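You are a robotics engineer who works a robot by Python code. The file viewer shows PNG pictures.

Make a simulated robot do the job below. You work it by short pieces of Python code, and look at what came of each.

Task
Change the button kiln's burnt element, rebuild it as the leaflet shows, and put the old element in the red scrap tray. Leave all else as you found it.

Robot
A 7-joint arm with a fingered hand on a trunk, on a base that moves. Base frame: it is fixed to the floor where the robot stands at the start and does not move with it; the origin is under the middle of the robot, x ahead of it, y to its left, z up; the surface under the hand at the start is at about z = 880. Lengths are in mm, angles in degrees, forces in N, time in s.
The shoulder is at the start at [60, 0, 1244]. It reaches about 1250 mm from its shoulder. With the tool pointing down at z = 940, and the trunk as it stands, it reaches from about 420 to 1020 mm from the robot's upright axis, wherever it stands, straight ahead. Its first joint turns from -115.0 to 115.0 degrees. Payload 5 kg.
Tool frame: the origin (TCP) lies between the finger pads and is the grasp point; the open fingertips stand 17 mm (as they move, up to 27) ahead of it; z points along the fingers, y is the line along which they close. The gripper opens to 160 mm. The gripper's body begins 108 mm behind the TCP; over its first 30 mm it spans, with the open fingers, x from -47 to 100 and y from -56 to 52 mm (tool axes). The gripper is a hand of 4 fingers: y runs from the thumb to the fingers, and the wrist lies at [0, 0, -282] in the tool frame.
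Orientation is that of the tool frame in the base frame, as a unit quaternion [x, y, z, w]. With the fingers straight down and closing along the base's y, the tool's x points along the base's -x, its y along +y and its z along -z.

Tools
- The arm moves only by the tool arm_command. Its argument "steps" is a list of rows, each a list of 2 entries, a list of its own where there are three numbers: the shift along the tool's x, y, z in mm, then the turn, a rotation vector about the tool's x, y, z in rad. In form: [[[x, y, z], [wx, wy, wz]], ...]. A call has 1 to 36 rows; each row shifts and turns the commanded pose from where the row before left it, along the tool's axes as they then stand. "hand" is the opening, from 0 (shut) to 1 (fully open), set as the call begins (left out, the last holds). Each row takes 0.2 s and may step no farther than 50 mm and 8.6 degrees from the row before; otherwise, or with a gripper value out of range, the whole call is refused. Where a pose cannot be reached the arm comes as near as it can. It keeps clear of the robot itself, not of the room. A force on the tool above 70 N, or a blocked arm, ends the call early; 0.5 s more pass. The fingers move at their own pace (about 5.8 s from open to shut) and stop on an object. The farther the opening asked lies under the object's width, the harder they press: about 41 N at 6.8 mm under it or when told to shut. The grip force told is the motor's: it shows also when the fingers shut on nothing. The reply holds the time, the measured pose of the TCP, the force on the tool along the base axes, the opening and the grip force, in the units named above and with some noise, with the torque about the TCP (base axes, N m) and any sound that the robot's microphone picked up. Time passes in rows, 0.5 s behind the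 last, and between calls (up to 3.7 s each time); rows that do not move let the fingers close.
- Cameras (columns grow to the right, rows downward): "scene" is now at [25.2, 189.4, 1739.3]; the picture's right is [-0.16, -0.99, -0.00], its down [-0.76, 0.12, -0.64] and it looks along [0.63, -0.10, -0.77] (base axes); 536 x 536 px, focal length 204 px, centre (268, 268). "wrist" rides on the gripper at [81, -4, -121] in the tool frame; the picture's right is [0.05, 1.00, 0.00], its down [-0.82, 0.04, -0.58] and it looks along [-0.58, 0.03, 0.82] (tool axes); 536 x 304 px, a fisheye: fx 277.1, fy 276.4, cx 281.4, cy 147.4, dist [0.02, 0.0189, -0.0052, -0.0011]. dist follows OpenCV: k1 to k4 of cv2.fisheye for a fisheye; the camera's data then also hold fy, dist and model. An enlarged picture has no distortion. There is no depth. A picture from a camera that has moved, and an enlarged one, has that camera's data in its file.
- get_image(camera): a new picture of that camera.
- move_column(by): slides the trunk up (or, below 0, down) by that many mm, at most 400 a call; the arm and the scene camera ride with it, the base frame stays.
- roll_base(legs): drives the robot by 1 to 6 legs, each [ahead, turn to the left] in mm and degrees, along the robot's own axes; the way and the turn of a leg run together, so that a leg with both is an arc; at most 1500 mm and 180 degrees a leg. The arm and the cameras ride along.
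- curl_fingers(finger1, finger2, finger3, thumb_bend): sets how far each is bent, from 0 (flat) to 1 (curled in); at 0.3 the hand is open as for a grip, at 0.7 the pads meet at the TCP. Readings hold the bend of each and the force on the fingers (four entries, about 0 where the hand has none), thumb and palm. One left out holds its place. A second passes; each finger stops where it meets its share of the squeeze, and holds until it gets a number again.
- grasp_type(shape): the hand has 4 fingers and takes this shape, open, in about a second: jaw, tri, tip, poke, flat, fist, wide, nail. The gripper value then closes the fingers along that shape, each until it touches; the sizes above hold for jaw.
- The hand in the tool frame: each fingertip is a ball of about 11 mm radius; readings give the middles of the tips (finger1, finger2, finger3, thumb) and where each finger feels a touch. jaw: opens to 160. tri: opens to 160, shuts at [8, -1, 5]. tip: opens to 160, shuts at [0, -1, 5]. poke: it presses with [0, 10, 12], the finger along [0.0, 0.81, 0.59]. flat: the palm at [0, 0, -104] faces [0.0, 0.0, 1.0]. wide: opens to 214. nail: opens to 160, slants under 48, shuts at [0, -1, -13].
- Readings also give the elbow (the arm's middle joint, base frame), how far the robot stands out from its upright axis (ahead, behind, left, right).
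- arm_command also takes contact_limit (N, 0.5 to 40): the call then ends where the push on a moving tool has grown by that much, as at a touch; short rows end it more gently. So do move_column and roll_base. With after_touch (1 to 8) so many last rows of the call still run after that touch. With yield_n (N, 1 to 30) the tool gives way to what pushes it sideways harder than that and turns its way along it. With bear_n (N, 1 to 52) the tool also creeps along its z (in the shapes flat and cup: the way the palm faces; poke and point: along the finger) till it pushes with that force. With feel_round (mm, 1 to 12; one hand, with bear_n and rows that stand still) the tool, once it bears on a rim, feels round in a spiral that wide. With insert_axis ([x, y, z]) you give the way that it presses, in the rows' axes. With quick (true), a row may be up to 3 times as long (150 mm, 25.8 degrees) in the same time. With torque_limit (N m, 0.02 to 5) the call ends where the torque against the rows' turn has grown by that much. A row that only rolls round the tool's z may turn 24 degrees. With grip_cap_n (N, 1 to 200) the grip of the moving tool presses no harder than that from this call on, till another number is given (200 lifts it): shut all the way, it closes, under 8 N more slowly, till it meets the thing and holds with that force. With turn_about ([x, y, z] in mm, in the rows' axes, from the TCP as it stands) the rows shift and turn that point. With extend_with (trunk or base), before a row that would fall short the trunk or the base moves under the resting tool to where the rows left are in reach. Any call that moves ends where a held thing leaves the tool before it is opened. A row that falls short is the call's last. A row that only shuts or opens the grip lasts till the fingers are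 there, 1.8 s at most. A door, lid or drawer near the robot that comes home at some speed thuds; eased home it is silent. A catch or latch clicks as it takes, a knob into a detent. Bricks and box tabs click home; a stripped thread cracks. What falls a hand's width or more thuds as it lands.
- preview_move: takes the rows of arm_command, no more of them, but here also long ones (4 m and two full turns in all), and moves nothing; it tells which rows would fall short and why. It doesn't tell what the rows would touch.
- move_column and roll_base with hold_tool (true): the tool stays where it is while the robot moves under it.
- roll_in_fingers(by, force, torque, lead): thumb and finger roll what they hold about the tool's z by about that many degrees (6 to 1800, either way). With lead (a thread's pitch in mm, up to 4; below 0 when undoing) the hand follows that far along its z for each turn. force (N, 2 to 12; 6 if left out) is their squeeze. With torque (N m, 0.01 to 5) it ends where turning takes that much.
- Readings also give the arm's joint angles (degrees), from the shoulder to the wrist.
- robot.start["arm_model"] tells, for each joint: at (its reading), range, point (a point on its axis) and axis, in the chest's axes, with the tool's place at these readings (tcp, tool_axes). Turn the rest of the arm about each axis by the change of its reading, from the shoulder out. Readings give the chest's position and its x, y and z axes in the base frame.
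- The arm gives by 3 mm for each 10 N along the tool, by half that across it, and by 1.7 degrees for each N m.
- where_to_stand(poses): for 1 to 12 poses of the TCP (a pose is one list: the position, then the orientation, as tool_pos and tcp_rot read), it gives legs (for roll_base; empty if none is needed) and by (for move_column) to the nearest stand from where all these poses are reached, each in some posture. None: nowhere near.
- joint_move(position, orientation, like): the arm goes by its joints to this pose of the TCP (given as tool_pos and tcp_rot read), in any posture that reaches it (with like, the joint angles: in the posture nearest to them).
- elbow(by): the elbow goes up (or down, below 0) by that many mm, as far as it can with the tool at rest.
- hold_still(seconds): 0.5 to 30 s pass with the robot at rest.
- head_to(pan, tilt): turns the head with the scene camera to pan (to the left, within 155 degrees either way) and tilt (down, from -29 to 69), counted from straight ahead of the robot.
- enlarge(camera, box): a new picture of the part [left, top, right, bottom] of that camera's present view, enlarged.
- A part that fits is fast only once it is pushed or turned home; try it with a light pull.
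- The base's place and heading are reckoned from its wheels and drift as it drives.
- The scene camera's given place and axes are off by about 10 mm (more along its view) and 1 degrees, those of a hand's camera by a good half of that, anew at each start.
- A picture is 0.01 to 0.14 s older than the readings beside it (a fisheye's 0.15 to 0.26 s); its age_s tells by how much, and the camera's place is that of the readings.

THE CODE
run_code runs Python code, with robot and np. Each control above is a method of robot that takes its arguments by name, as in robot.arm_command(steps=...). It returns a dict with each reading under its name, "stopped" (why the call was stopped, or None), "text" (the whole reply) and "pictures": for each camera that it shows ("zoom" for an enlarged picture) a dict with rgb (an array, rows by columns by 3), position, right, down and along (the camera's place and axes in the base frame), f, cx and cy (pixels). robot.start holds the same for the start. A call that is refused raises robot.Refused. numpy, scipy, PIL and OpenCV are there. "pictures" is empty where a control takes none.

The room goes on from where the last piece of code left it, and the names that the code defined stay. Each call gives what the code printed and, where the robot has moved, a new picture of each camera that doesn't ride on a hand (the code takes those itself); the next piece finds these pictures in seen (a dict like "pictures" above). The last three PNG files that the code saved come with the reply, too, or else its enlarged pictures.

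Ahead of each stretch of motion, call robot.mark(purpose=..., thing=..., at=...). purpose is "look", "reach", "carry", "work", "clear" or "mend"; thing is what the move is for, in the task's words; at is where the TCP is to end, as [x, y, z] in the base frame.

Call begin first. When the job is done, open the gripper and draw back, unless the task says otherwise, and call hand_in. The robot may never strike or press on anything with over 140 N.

Request:
begin()

```text
The code runs in /workdir/runs/start0.
t: 0.0
tool_pos: [548.1, -328.6, 1158.8]
tcp_rot: [-0.001, 1.0, 0.0, 0.0]
contact_force: [-0.2, -0.4, -1.1]
wrist_torque: [-0.02, -0.02, 0.03]
grip_width: 159.9
grasp_force: 0.0
shape: jaw
bend: [0.3, 0.3, 0.3, 0.3]
finger forces: [0.0, 0.0, 0.1, 0.0, 0.1, 0.0]
fingertips: [[30.2, 90.3, 7.3], [0.0, 90.6, 7.1], [-30.3, 90.7, 7.0], [0.0, -92.2, 3.8]]
joint angles: [56.5, 21.2, 27.4, 110.4, -12.3, 51.2, -112.9]
elbow: [195.7, -169.5, 1697.2]
trunk travel left (down, up): [-599.0, 391.0]
robot x, y, heading: [-0.9, 0.2, -0.0]
stands out: [613.0, 310.0, 350.0, 436.0]
chest position: [0.8, -0.1, 1243.8]
chest axes: [[1.0, 0.0, -0.0001], [0.0, 1.0, 0.0001], [0.0001, -0.0001, 1.0]]
head pan, tilt: [-9.2, 50.4]
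at 0 s; pictures: scene
```

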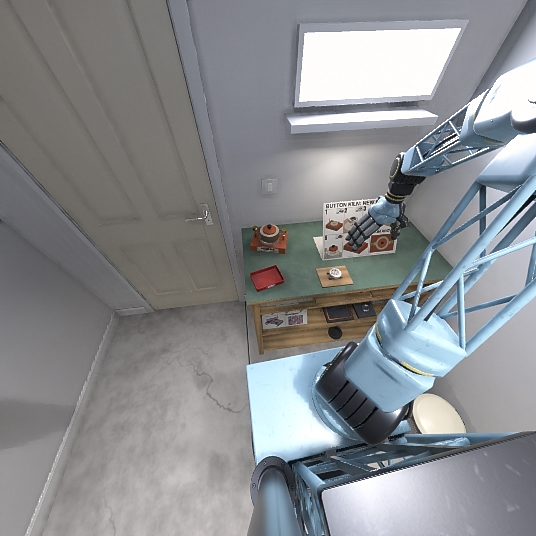

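```python
from PIL import Image
import cv2
def save(p,name,scale=1):
    im=Image.fromarray(p['rgb'])
    if scale!=1: im=im.resize((int(im.width*scale),int(im.height*scale)),Image.LANCZOS)
    im.save(name)
def zoom(cam,box,name,scale=1):
    r=robot.enlarge(camera=cam,box=box)
    p=r['pictures']['zoom']
    save(p,name,scale)
    return p
p1=zoom('scene',[315,185,405,275],'leaf.png',2)
p2=zoom('scene',[238,210,298,270],'kiln.png',2)
p3=zoom('scene',[235,185,415,365],'all.png',2)
print({k:(v if k!='rgb' else v.shape) for k,v in p1.items()})
print({k:v for k,v in robot.start.items() if k not in('pictures','text')})
```

```text
{'position': array([  25.2,  189.4, 1739.3]), 'right': array([-1.590e-01, -9.873e-01, -1.000e-04]), 'down': array([-0.7605,  0.1226, -0.6376]), 'along': array([ 0.6295, -0.1014, -0.7704]), 'f': 1216.5, 'cx': -279.9, 'cy': 494.3, 'age_s': 0.049, 'rgb': (536, 536, 3)}
{'stopped': None, 't': 0.0, 'tool_pos': [548.1, -328.6, 1158.8], 'tcp_rot': [-0.001, 1.0, 0.0, 0.0], 'contact_force': [-0.2, -0.4, -1.1], 'wrist_torque': [-0.02, -0.02, 0.03], 'grip_width': 159.9, 'grasp_force': 0.0, 'shape': 'jaw', 'bend': [0.3, 0.3, 0.3, 0.3], 'finger forces': [0.0, 0.0, 0.1, 0.0, 0.1, 0.0], 'fingertips': [[30.2, 90.3, 7.3], [0.0, 90.6, 7.1], [-30.3, 90.7, 7.0], [0.0, -92.2, 3.8]], 'joint angles': [56.5, 21.2, 27.4, 110.4, -12.3, 51.2, -112.9], 'elbow': [195.7, -169.5, 1697.2], 'trunk travel left (down, up)': [-599.0, 391.0], 'robot x, y, heading': [-0.9, 0.2, -0.0], 'stands out': [613.0, 310.0, 350.0, 436.0], 'chest position': [0.8, -0.1, 1243.8], 'chest axes': [[1.0, 0.0, -0.0001], [0.0, 1.0, 0.0001], [0.0001, -0.0001, 1.0]], 'head pan, tilt': [-9.2, 50.4], 'arm_model': {'at': [56.46, 21.22, 27.35, 110.44, -12.28, 51.18, -112.93], 'range': [[-112.0, 112.0], [-18.0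, 155.0], [-147.0, 147.0], [2.0, 147.0], [-164.0, 164.0], [-115.0, 115.0], [-172.0, 172.0]], 'point': [[59.9, 0.1, -99.9], [59.9, 0.1, 0.1], [89.9, -45.1, 139.7], [196.0, -169.3, 451.6], [322.6, -232.8, 392.1], [547.5, -327.9, 195.7], [547.6, -327.9, 125.7]], 'axis': [[0.0001, -0.0001, -1.0], [0.8335, 0.5526, 0.0], [0.1999, -0.3015, 0.9323], [0.5036, 0.8478, 0.1662], [0.7177, -0.3034, -0.6267], [0.3898, 0.9209, 0.0005], [0.0004, 0.0004, -1.0]], 'slides': [False, False, False, False, False, False, False], 'tcp': [547.7, -327.8, -86.1], 'tool_axes': [[-1.0, 0.0001, -0.0004], [0.0001, 1.0, 0.0004], [0.0004, 0.0004, -1.0]]}}
at 0 s; pictures: leaf.png, kiln.png, all.png
```

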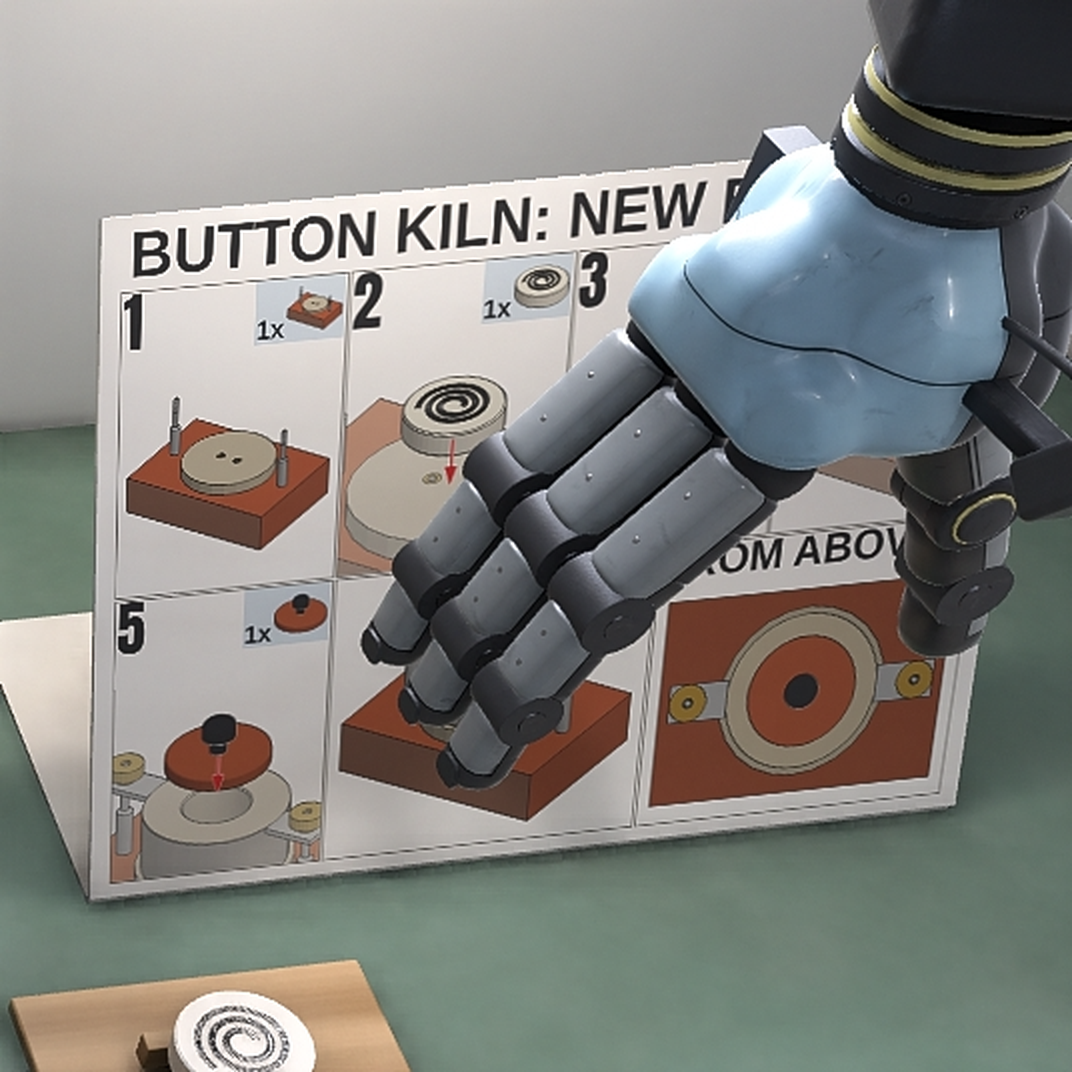

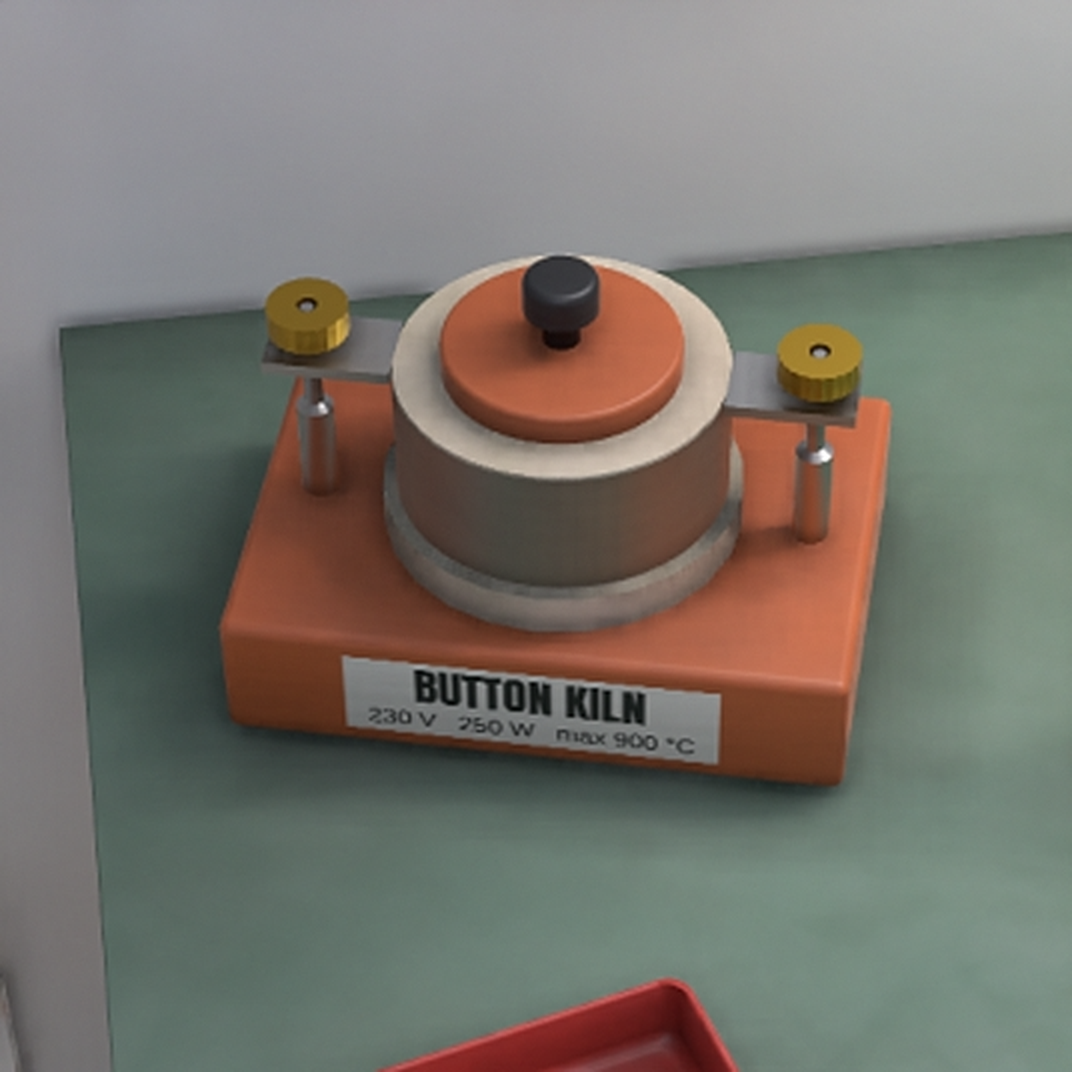

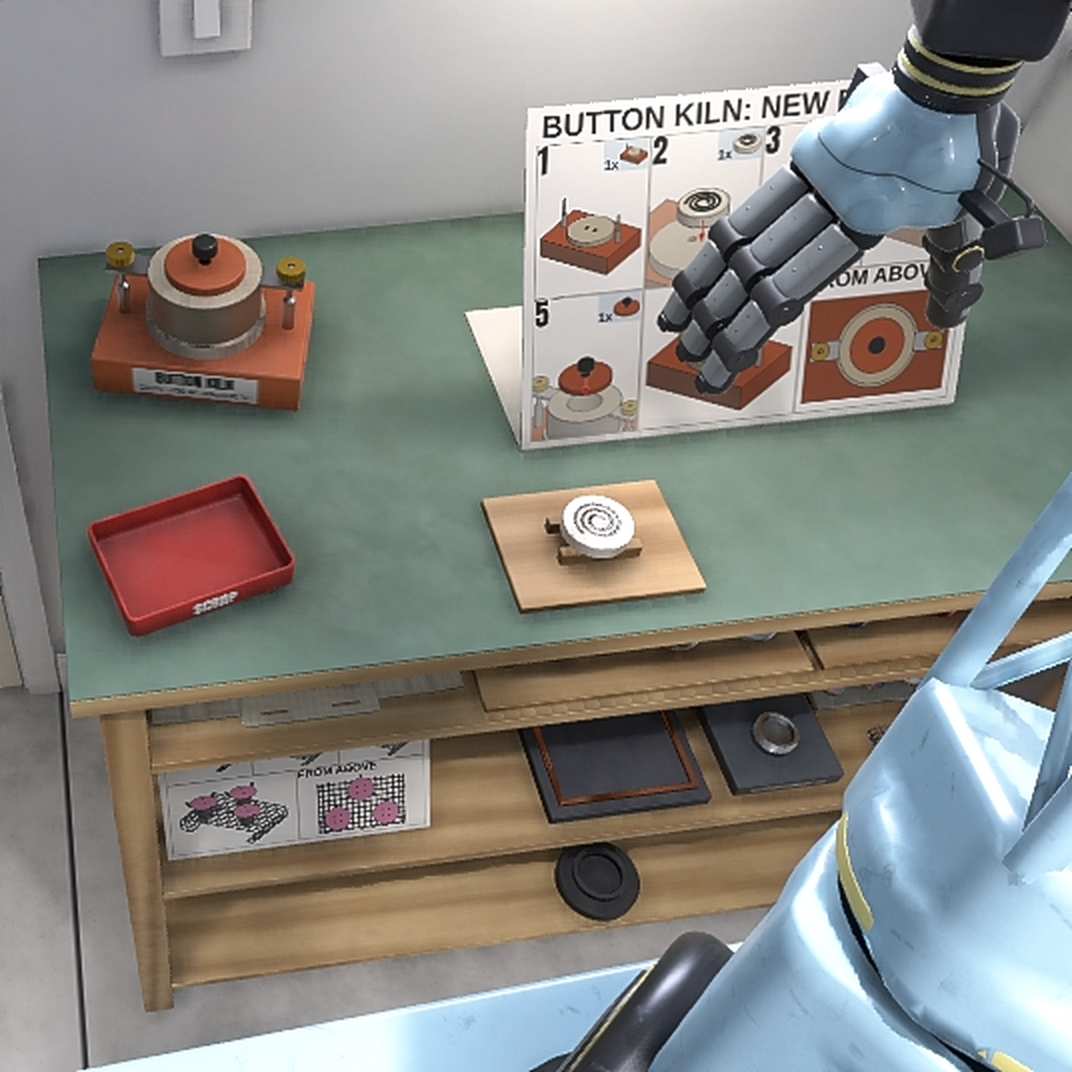

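```python
r=robot.get_image(camera='wrist')
w0=r['pictures']['wrist']
save(w0,'w0.png',2)
print({k:(v if k!='rgb' else v.shape) for k,v in w0.items()})
p4=zoom('scene',[318,258,352,292],'elem.png',2)
s0=robot.get_image(camera='scene')['pictures']['scene']
print({k:(v if k!='rgb' else v.shape) for k,v in s0.items()})
```

```text
{'position': array([ 465.4, -331.5, 1279.4]), 'right': array([-0.0521,  0.9987,  0.0015]), 'down': array([0.8151, 0.0417, 0.5777]), 'along': array([ 0.5768,  0.0314, -0.8162]), 'f': 277.1, 'cx': 281.4, 'cy': 147.4, 'fy': 276.4, 'dist': array([ 0.02  ,  0.0189, -0.0052, -0.0011]), 'model': 'fisheye', 'age_s': 0.228, 'rgb': (304, 536, 3)}
{'position': array([  25.2,  189.4, 1739.3]), 'right': array([-1.590e-01, -9.873e-01, -1.000e-04]), 'down': array([-0.7605,  0.1226, -0.6376]), 'along': array([ 0.6295, -0.1014, -0.7704]), 'f': 204.3, 'cx': 268.0, 'cy': 268.0, 'age_s': 0.049, 'rgb': (536, 536, 3)}
at 0 s; pictures: w0.png, elem.png
```

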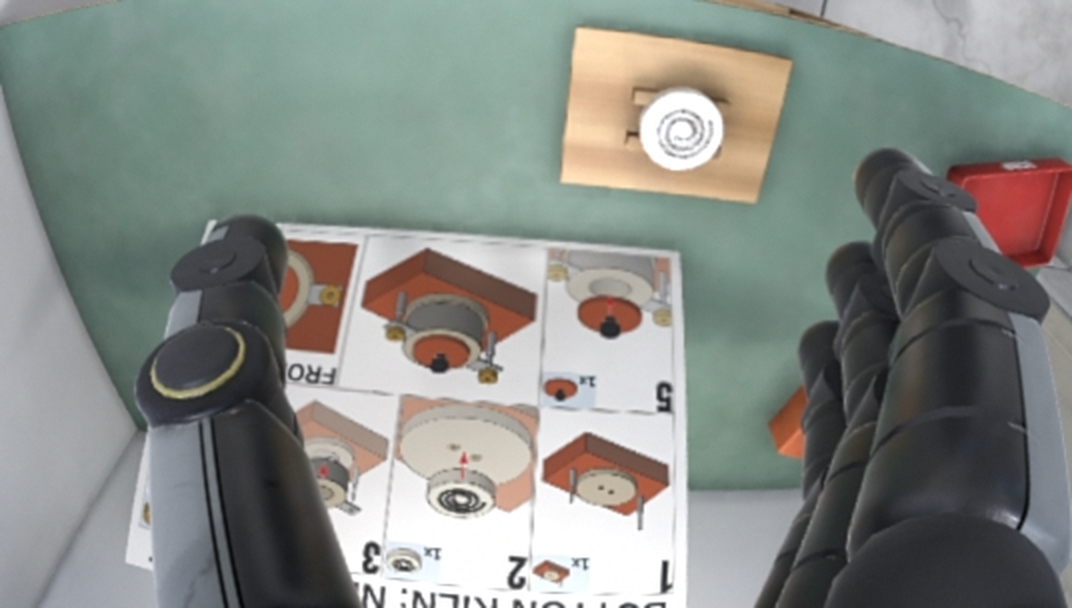

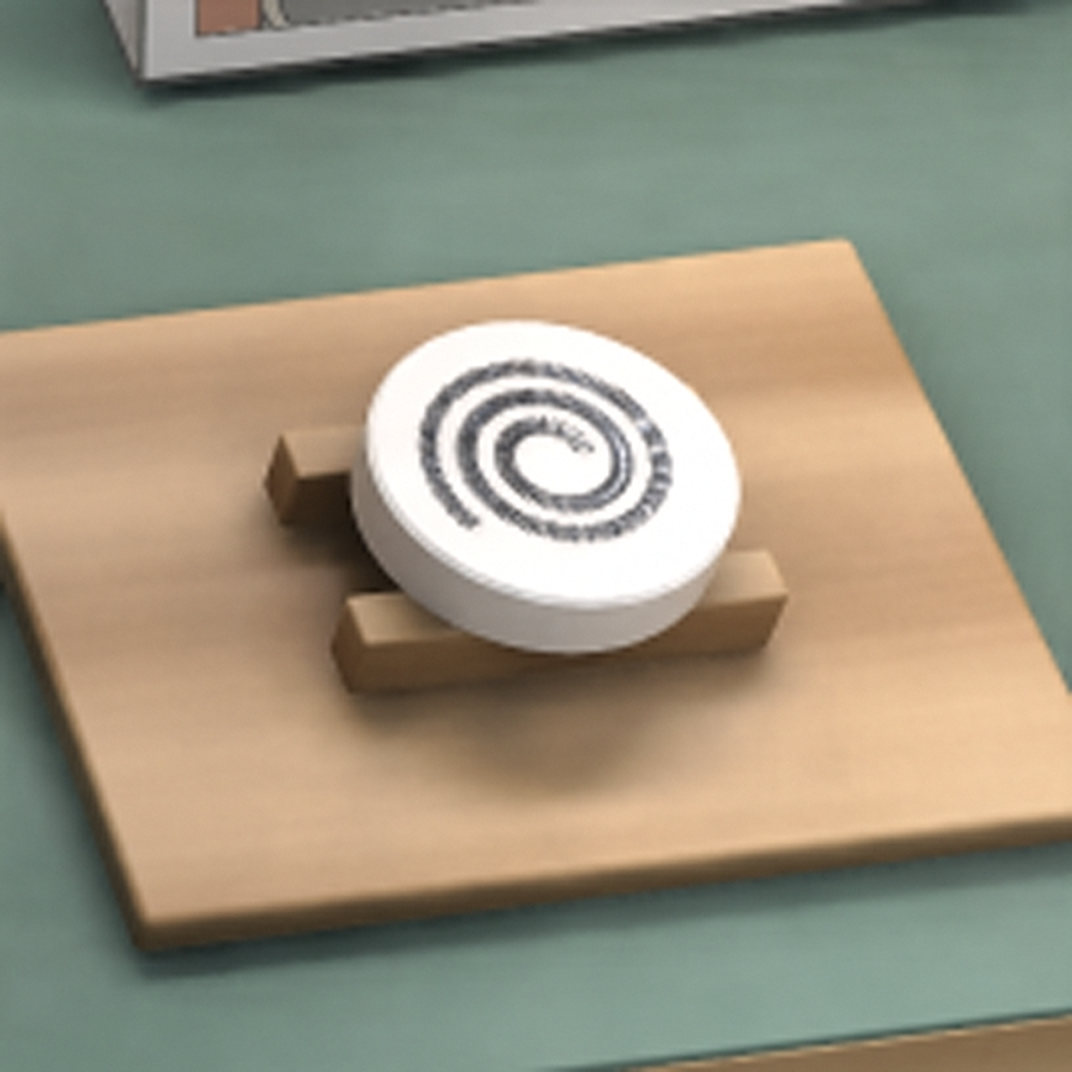

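```python
def zoomr(cam,box,name,scale=1):
    r=robot.enlarge(camera=cam,box=box)
    p=r['pictures']['zoom']
    im=Image.fromarray(p['rgb']).rotate(180)
    im=im.resize((int(im.width*scale),int(im.height*scale)),Image.LANCZOS); im.save(name)
    return p
a=zoomr('wrist',[185,190,275,300],'l2.png',2)
b=zoomr('wrist',[165,110,280,210],'l6.png',2)
c=zoomr('wrist',[305,30,375,100],'el.png',2)
print({k:(v if k!='rgb' else v.shape) for k,v in c.items()})
wel0=c
```

```text
{'position': array([ 465.4, -331.5, 1279.4]), 'right': array([-0.0521,  0.9987,  0.0015]), 'down': array([0.8151, 0.0417, 0.5777]), 'along': array([ 0.5768,  0.0314, -0.8162]), 'f': 1820.6, 'cx': -149.5, 'cy': 851.8, 'age_s': 0.228, 'rgb': (536, 536, 3)}
at 0 s; pictures: l2.png, l6.png, el.png
```

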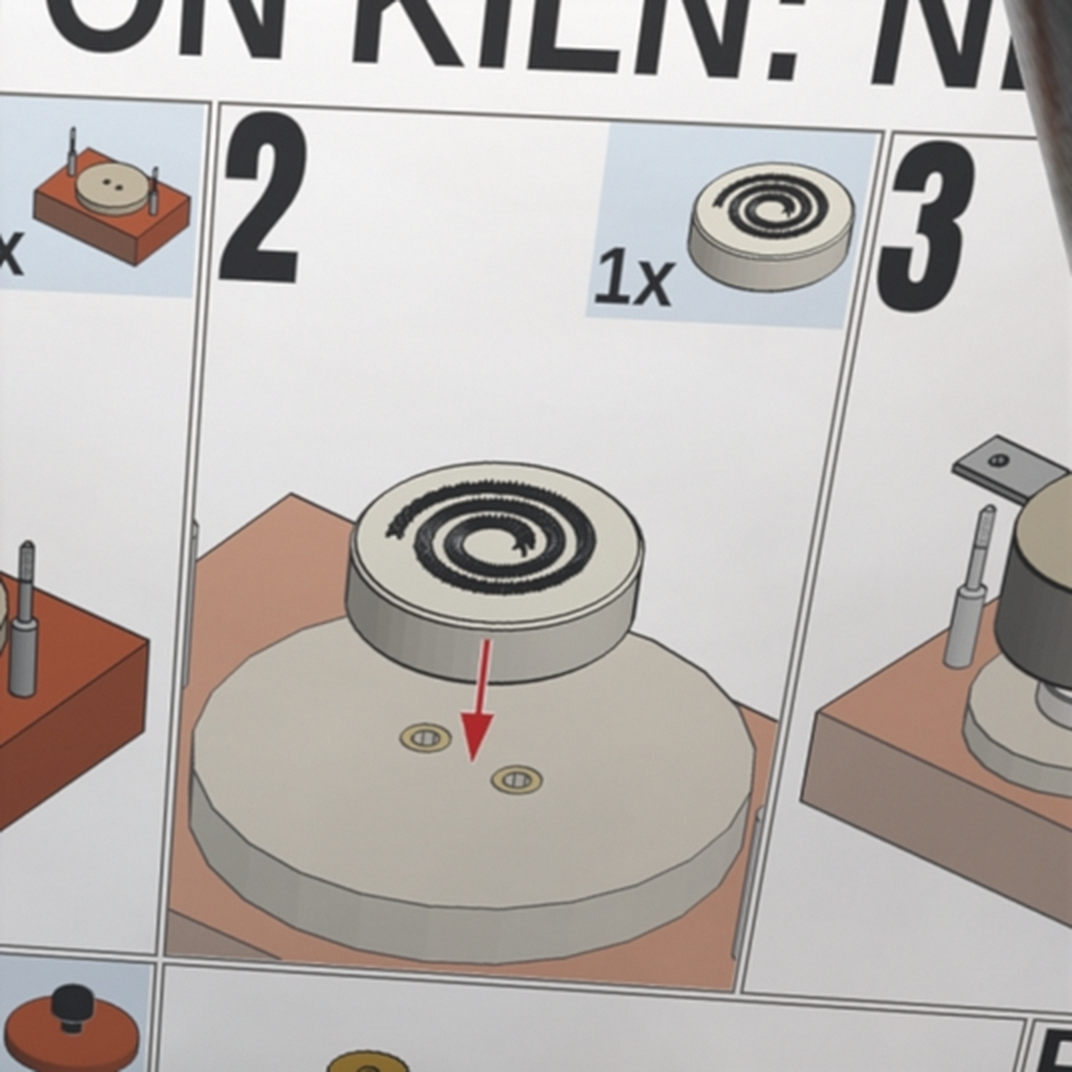

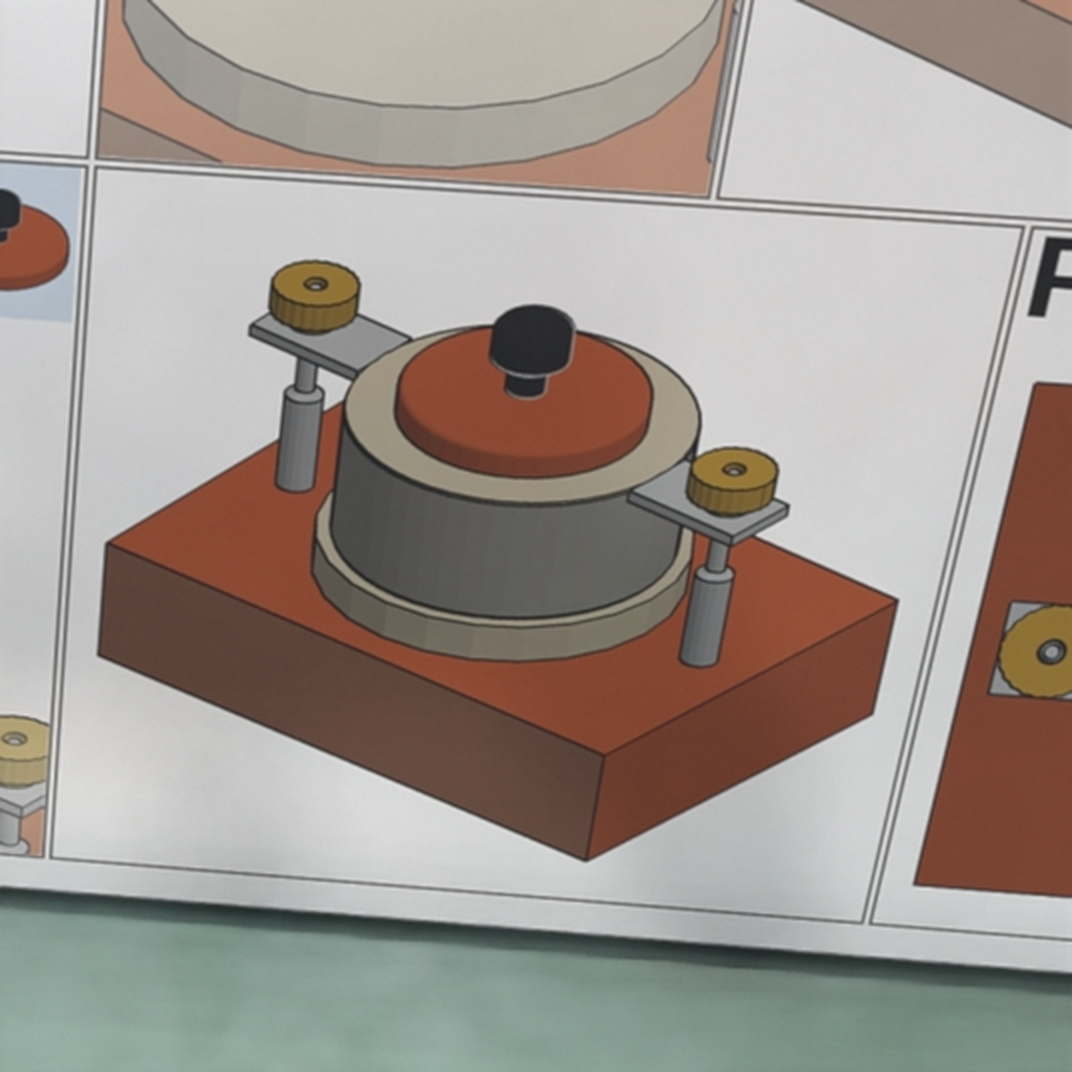

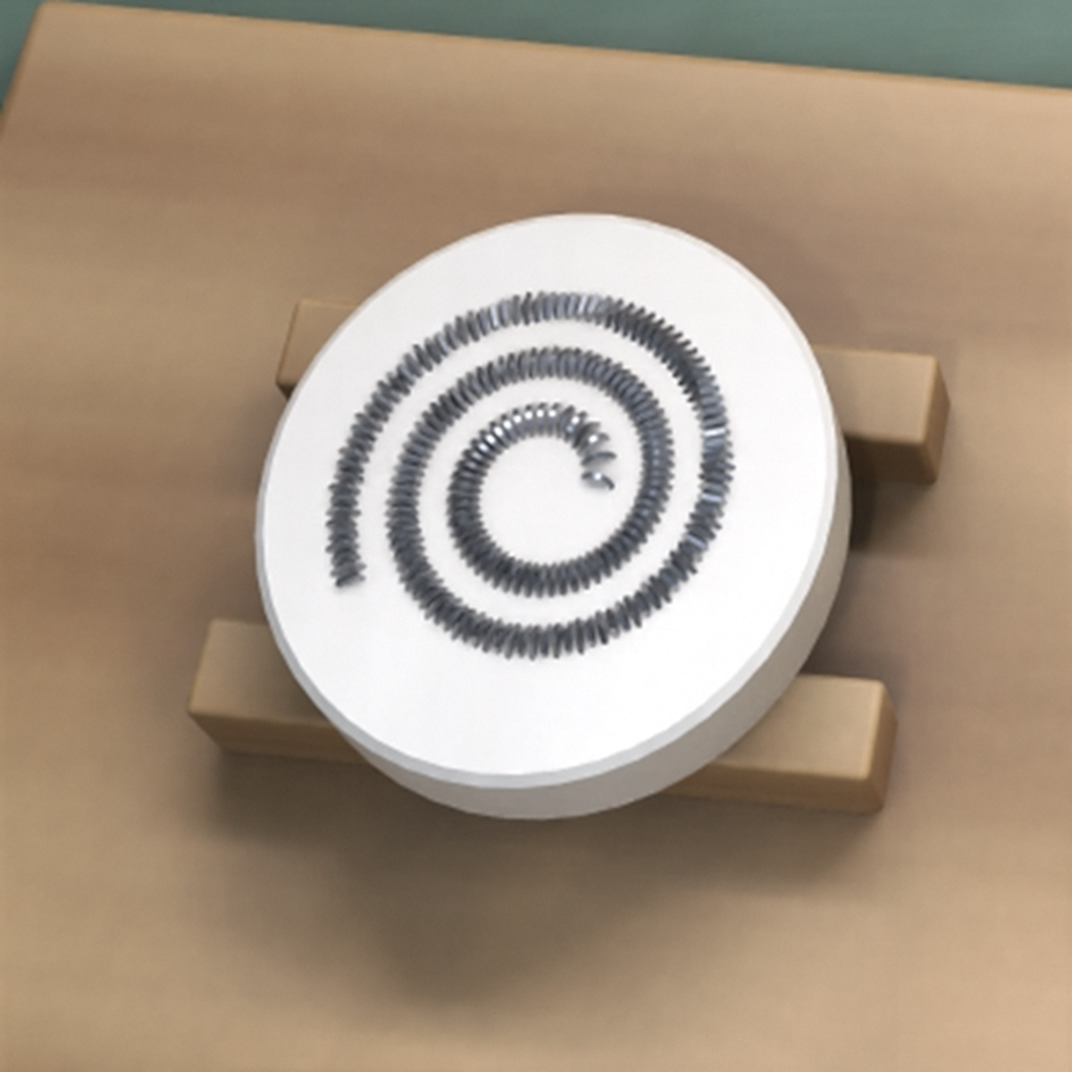

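```python
from scipy.spatial.transform import Rotation as Rot
from scipy.optimize import least_squares
np.set_printoptions(precision=2,suppress=True,linewidth=160)
def ray(p,u,v):
    if p.get('model')=='fisheye':
        K=np.array([[p['f'],0,p['cx']],[0,p['fy'],p['cy']],[0,0,1]])
        xy=cv2.fisheye.undistortPoints(np.array([[[u,v]]],float),K,np.array(p['dist']))[0,0]
    else:
        xy=np.array([(u-p['cx'])/p['f'],(v-p['cy'])/p['f']])
    d=xy[0]*np.array(p['right'])+xy[1]*np.array(p['down'])+np.array(p['along'])
    return np.array(p['position'],float),d/np.linalg.norm(d)
def onz(p,u,v,z):
    o,d=ray(p,u,v); return o+d*(z-o[2])/d[2]
def proj(p,X):
    d=np.array(X,float)-np.array(p['position']); x,y,z=d@np.array(p['right']),d@np.array(p['down']),d@np.array(p['along'])
    if p.get('model')=='fisheye':
        r=np.hypot(x,y); th=np.arctan2(r,z); k=p['dist']; td=th*(1+k[0]*th**2+k[1]*th**4+k[2]*th**6+k[3]*th**8)
        return np.array([p['cx']+p['f']*td*x/r,p['cy']+p['fy']*td*y/r])
    return np.array([p['cx']+p['f']*x/z,p['cy']+p['f']*y/z])
def tri(rays):
    A=np.zeros((3,3));b=np.zeros(3)
    for o,d in rays:
        M=np.eye(3)-np.outer(d,d);A+=M;b+=M@o
    X=np.linalg.solve(A,b)
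    return X,[np.linalg.norm(np.cross(X-o,d)) for o,d in rays]
# kiln (p2, coordinates on 2x picture)
for n,(u,v,z) in dict(baseFL=(232,724,880),baseFR=(842,787,880),tableBL=(60,327,880)).items(): print(n,onz(p2,u/2,v/2,z))
for z in (910,915,920,925): print(z,[onz(p2,u/2,v/2,z) for u,v in [(222,626),(850,688),(890,402)]])
for z in (915,920): print('studs',z,[onz(p2,u/2,v/2,z) for u,v in [(321,485),(811,535)]])
for z in (970,980,990,1000): print('tops',z,[onz(p2,u/2,v/2,z) for u,v in [(307,303),(820,351),(561,280)]])
print('elem',tri([ray(p4,552/2,461/2),ray(wel0,536-550/2,536-495/2)]))
print('board corner',tri([ray(p4,847/2,240/2),ray(w0,560/2,181/2)]))
print('board corner',tri([ray(p4,143/2,922/2),ray(w0,793/2,61/2)]))
for n,(u,v) in dict(tFL=(70,700),tBL=(38,258),tF=(1070,580),tB=(520,212),trayA=(135,635),trayB=(293,582),leafL=(522,448),leafR=(953,402),leafback=(465,312),b1=(482,500),b2=(654,482),b3=(705,592),b4=(521,612)).items(): print(n,onz(p3,u/2,v/2,880))
for n,(u,v) in dict(trayA=(130,622),trayB=(296,562),trayC=(245,477),trayD=(88,527)).items(): print(n,onz(p3,u/2,v/2,902))
```

```text
baseFL [874.85 153.81 880.  ]
baseFR [815.02 -38.24 880.  ]
tableBL [1085.94  194.12  880.  ]
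910 [array([890.03, 153.52, 910.  ]), array([829.73, -42.06, 910.  ]), array([963.42, -85.28, 910.  ])]
915 [array([884.82, 153.74, 915.  ]), array([824.88, -40.67, 915.  ]), array([957.76, -83.63, 915.  ])]
920 [array([879.6 , 153.95, 920.  ]), array([820.03, -39.27, 920.  ]), array([952.11, -81.97, 920.  ])]
925 [array([874.39, 154.17, 925.  ]), array([815.18, -37.88, 925.  ]), array([946.45, -80.31, 925.  ])]
studs 915 [array([946.89, 113.89, 915.  ]), array([896.73, -43.14, 915.  ])]
studs 920 [array([941.3 , 114.35, 920.  ]), array([891.44, -41.73, 920.  ])]
tops 970 [array([974.13, 112.65, 970.  ]), array([923.63, -48.54, 970.  ]), array([972.53,  28.42, 970.  ])]
tops 980 [array([961.8 , 113.65, 980.  ]), array([911.95, -45.44, 980.  ]), array([960.22,  30.51, 980.  ])]
tops 990 [array([949.46, 114.65, 990.  ]), array([900.27, -42.35, 990.  ]), array([947.91,  32.6 , 990.  ])]
tops 1000 [array([ 937.13,  115.64, 1000.  ]), array([ 888.59,  -39.26, 1000.  ]), array([ 935.59,   34.69, 1000.  ])]
elem (array([ 581.1 , -243.79,  943.55]), [np.float64(10.636992131577436), np.float64(10.636992131577495)])
board corner (array([ 631.29, -319.99,  923.41]), [np.float64(11.330889696933605), np.float64(11.330889696933358)])
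board corner (array([ 528.98, -165.32,  912.45]), [np.float64(9.056811703030569), np.float64(9.056811703030329)])
tFL [531.59 211.   880.  ]
tBL [1085.95  194.06  880.  ]
tF [ 511.92 -655.5   880.  ]
tB [1079.7  -352.29  880.  ]
trayA [584.75 151.5  880.  ]
trayB [616.92   9.59 880.  ]
leafL [ 734.63 -236.95  880.  ]
leafR [ 725.46 -673.02  880.  ]
leafback [ 927.34 -240.54  880.  ]
b1 [ 679.31 -180.03  880.  ]
b2 [ 674.75 -343.66  880.  ]
b3 [ 550.26 -337.95  880.  ]
b4 [ 555.58 -175.    880.  ]
trayA [583.64 154.92 902.  ]
trayB [621.86   7.29 902.  ]
trayC [722.56  32.74 902.  ]
trayD [687.95 178.8  902.  ]
at 0 s; pictures: none, as the robot has not moved
```

```python
from PIL import ImageDraw
st=robot.start
def pose(r): return np.array(r['tool_pos'],float),Rot.from_quat(r['tcp_rot'])
def sphere_outline(p,C,rad,n=48):
    o=np.array(p['position']); d=C-o; L=np.linalg.norm(d); d/=L
    a=np.cross(d,[0.3,0.5,0.8]);a/=np.linalg.norm(a);b=np.cross(d,a)
    c=C-d*rad*rad/L; rr=rad*np.sqrt(1-rad*rad/L/L)
    return np.array([proj(p,c+rr*(np.cos(t)*a+np.sin(t)*b)) for t in np.linspace(0,2*np.pi,n)])
def overlay(p,curves,name,scale=2,pts=()):
    im=Image.fromarray(p['rgb']); im=im.resize((im.width*scale,im.height*scale),Image.LANCZOS); d=ImageDraw.Draw(im)
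    for c in curves: d.line([tuple(x*scale) for x in c],fill=(255,0,255),width=1)
    for q in pts:
        u,v=np.array(q)*scale; d.line([(u-6,v),(u+6,v)],fill=(0,255,255)); d.line([(u,v-6),(u,v+6)],fill=(0,255,255))
    im.save(name)
P,R=pose(st)
tips=[P+R.apply(t) for t in st['fingertips']]
za=robot.enlarge(camera='wrist',box=[385,65,495,195]); print(za.keys()); za=za['pictures']['zoom']
zb=robot.enlarge(camera='wrist',box=[80,95,160,175])['pictures']['zoom']
zc=robot.enlarge(camera='scene',box=[340,195,410,265])['pictures']['zoom']
for p,n in ((za,'a.png'),(zb,'b.png'),(zc,'c.png')):
    overlay(p,[sphere_outline(p,t,11) for t in tips],n)
print(za['position'],zb['position'],za['right'],zb['right'])
```

```text
dict_keys(['stopped', 'text', '3.26 times; it has an f, cx and cy of its own', 'pictures'])
[ 465.4 -331.5 1279.4] [ 465.4 -331.5 1279.4] [-0.05  1.    0.  ] [-0.05  1.    0.  ]
at 0 s; pictures: a.png, b.png, c.png
```

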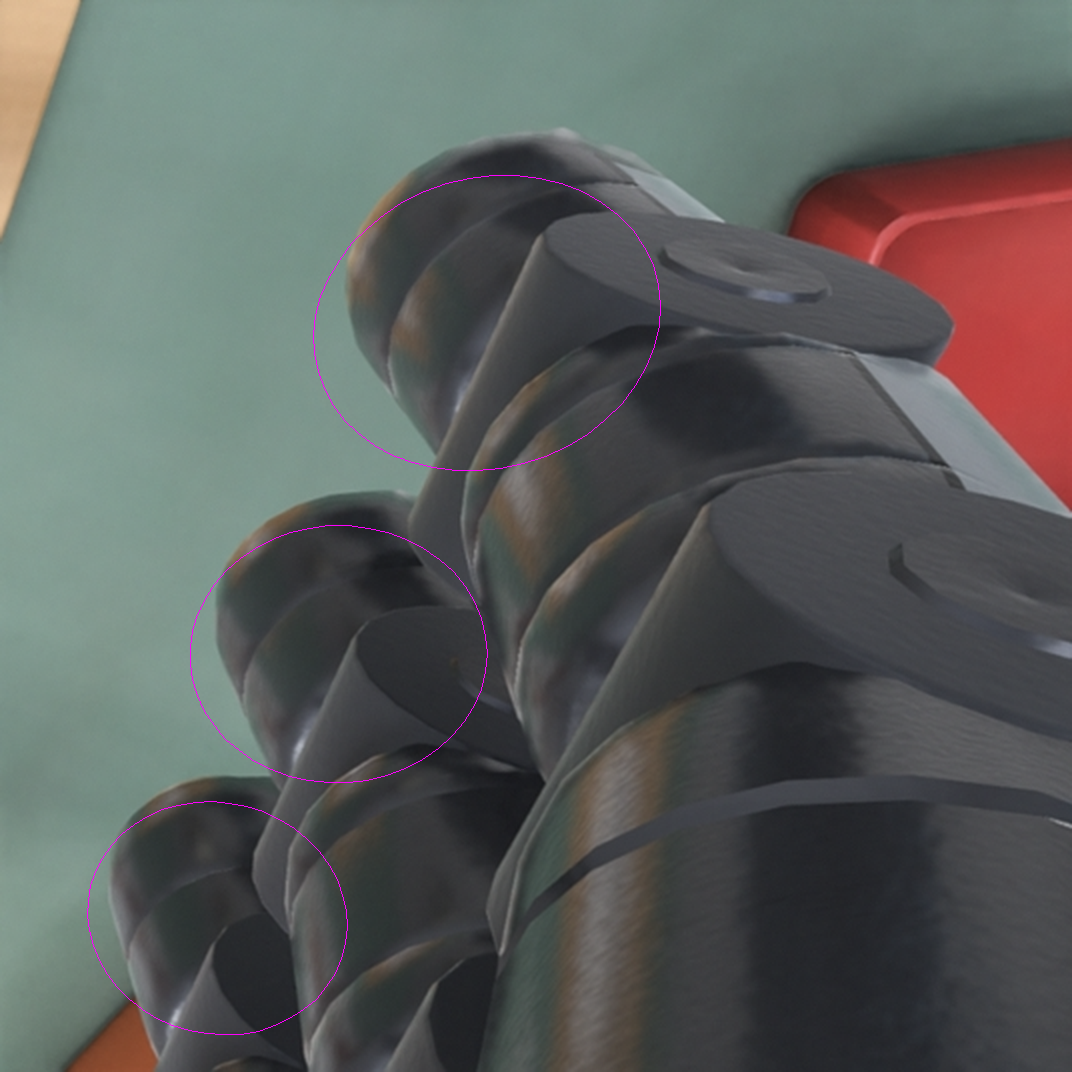

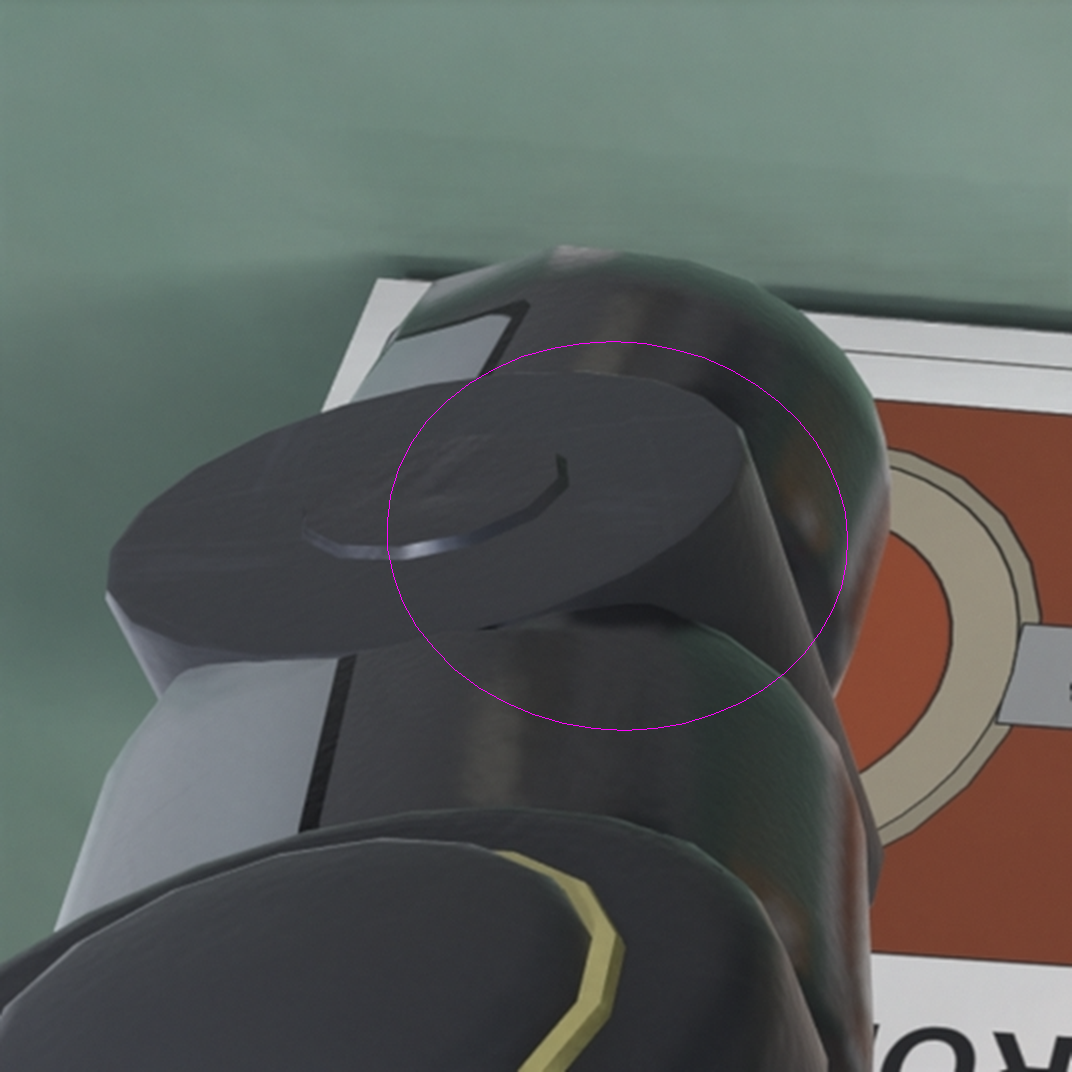

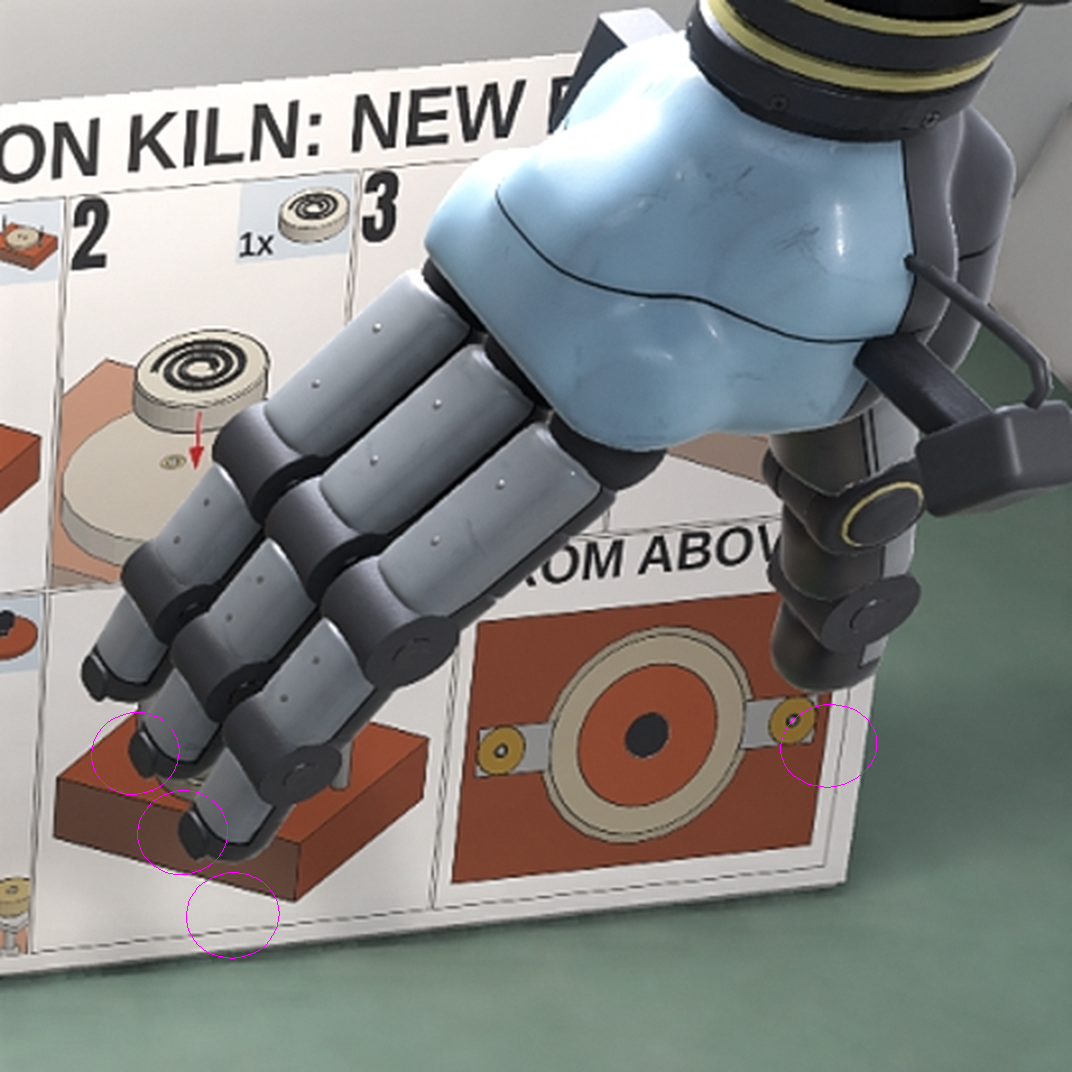

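```python
PICS={}
def shot(name,cam,box=None):
    if box is None: p=robot.get_image(camera=cam)['pictures'][cam]
    else: p=robot.enlarge(camera=cam,box=[int(round(b)) for b in box])['pictures']['zoom']
    p=dict(p); p['cam']=cam; PICS[name]=p
    return p
def reg(name,p,cam):
    p=dict(p);p['cam']=cam;PICS[name]=p
reg('s_leaf',p1,'scene');reg('s_kiln',p2,'scene');reg('s_all',p3,'scene');reg('s_el',p4,'scene');reg('s_hand',zc,'scene');reg('s0',s0,'scene')
reg('w0',w0,'wrist');reg('w0_el',wel0,'wrist');reg('w0_a',za,'wrist');reg('w0_b',zb,'wrist')
save(shot('w0_board','wrist',[272,0,402,130]),'a.png',2)
save(shot('s_board','scene',[312,254,358,300]),'b.png',2)
save(shot('s_tray','scene',[244,255,290,301]),'c.png',2)
```

```text
at 0 s; pictures: a.png, b.png, c.png
```

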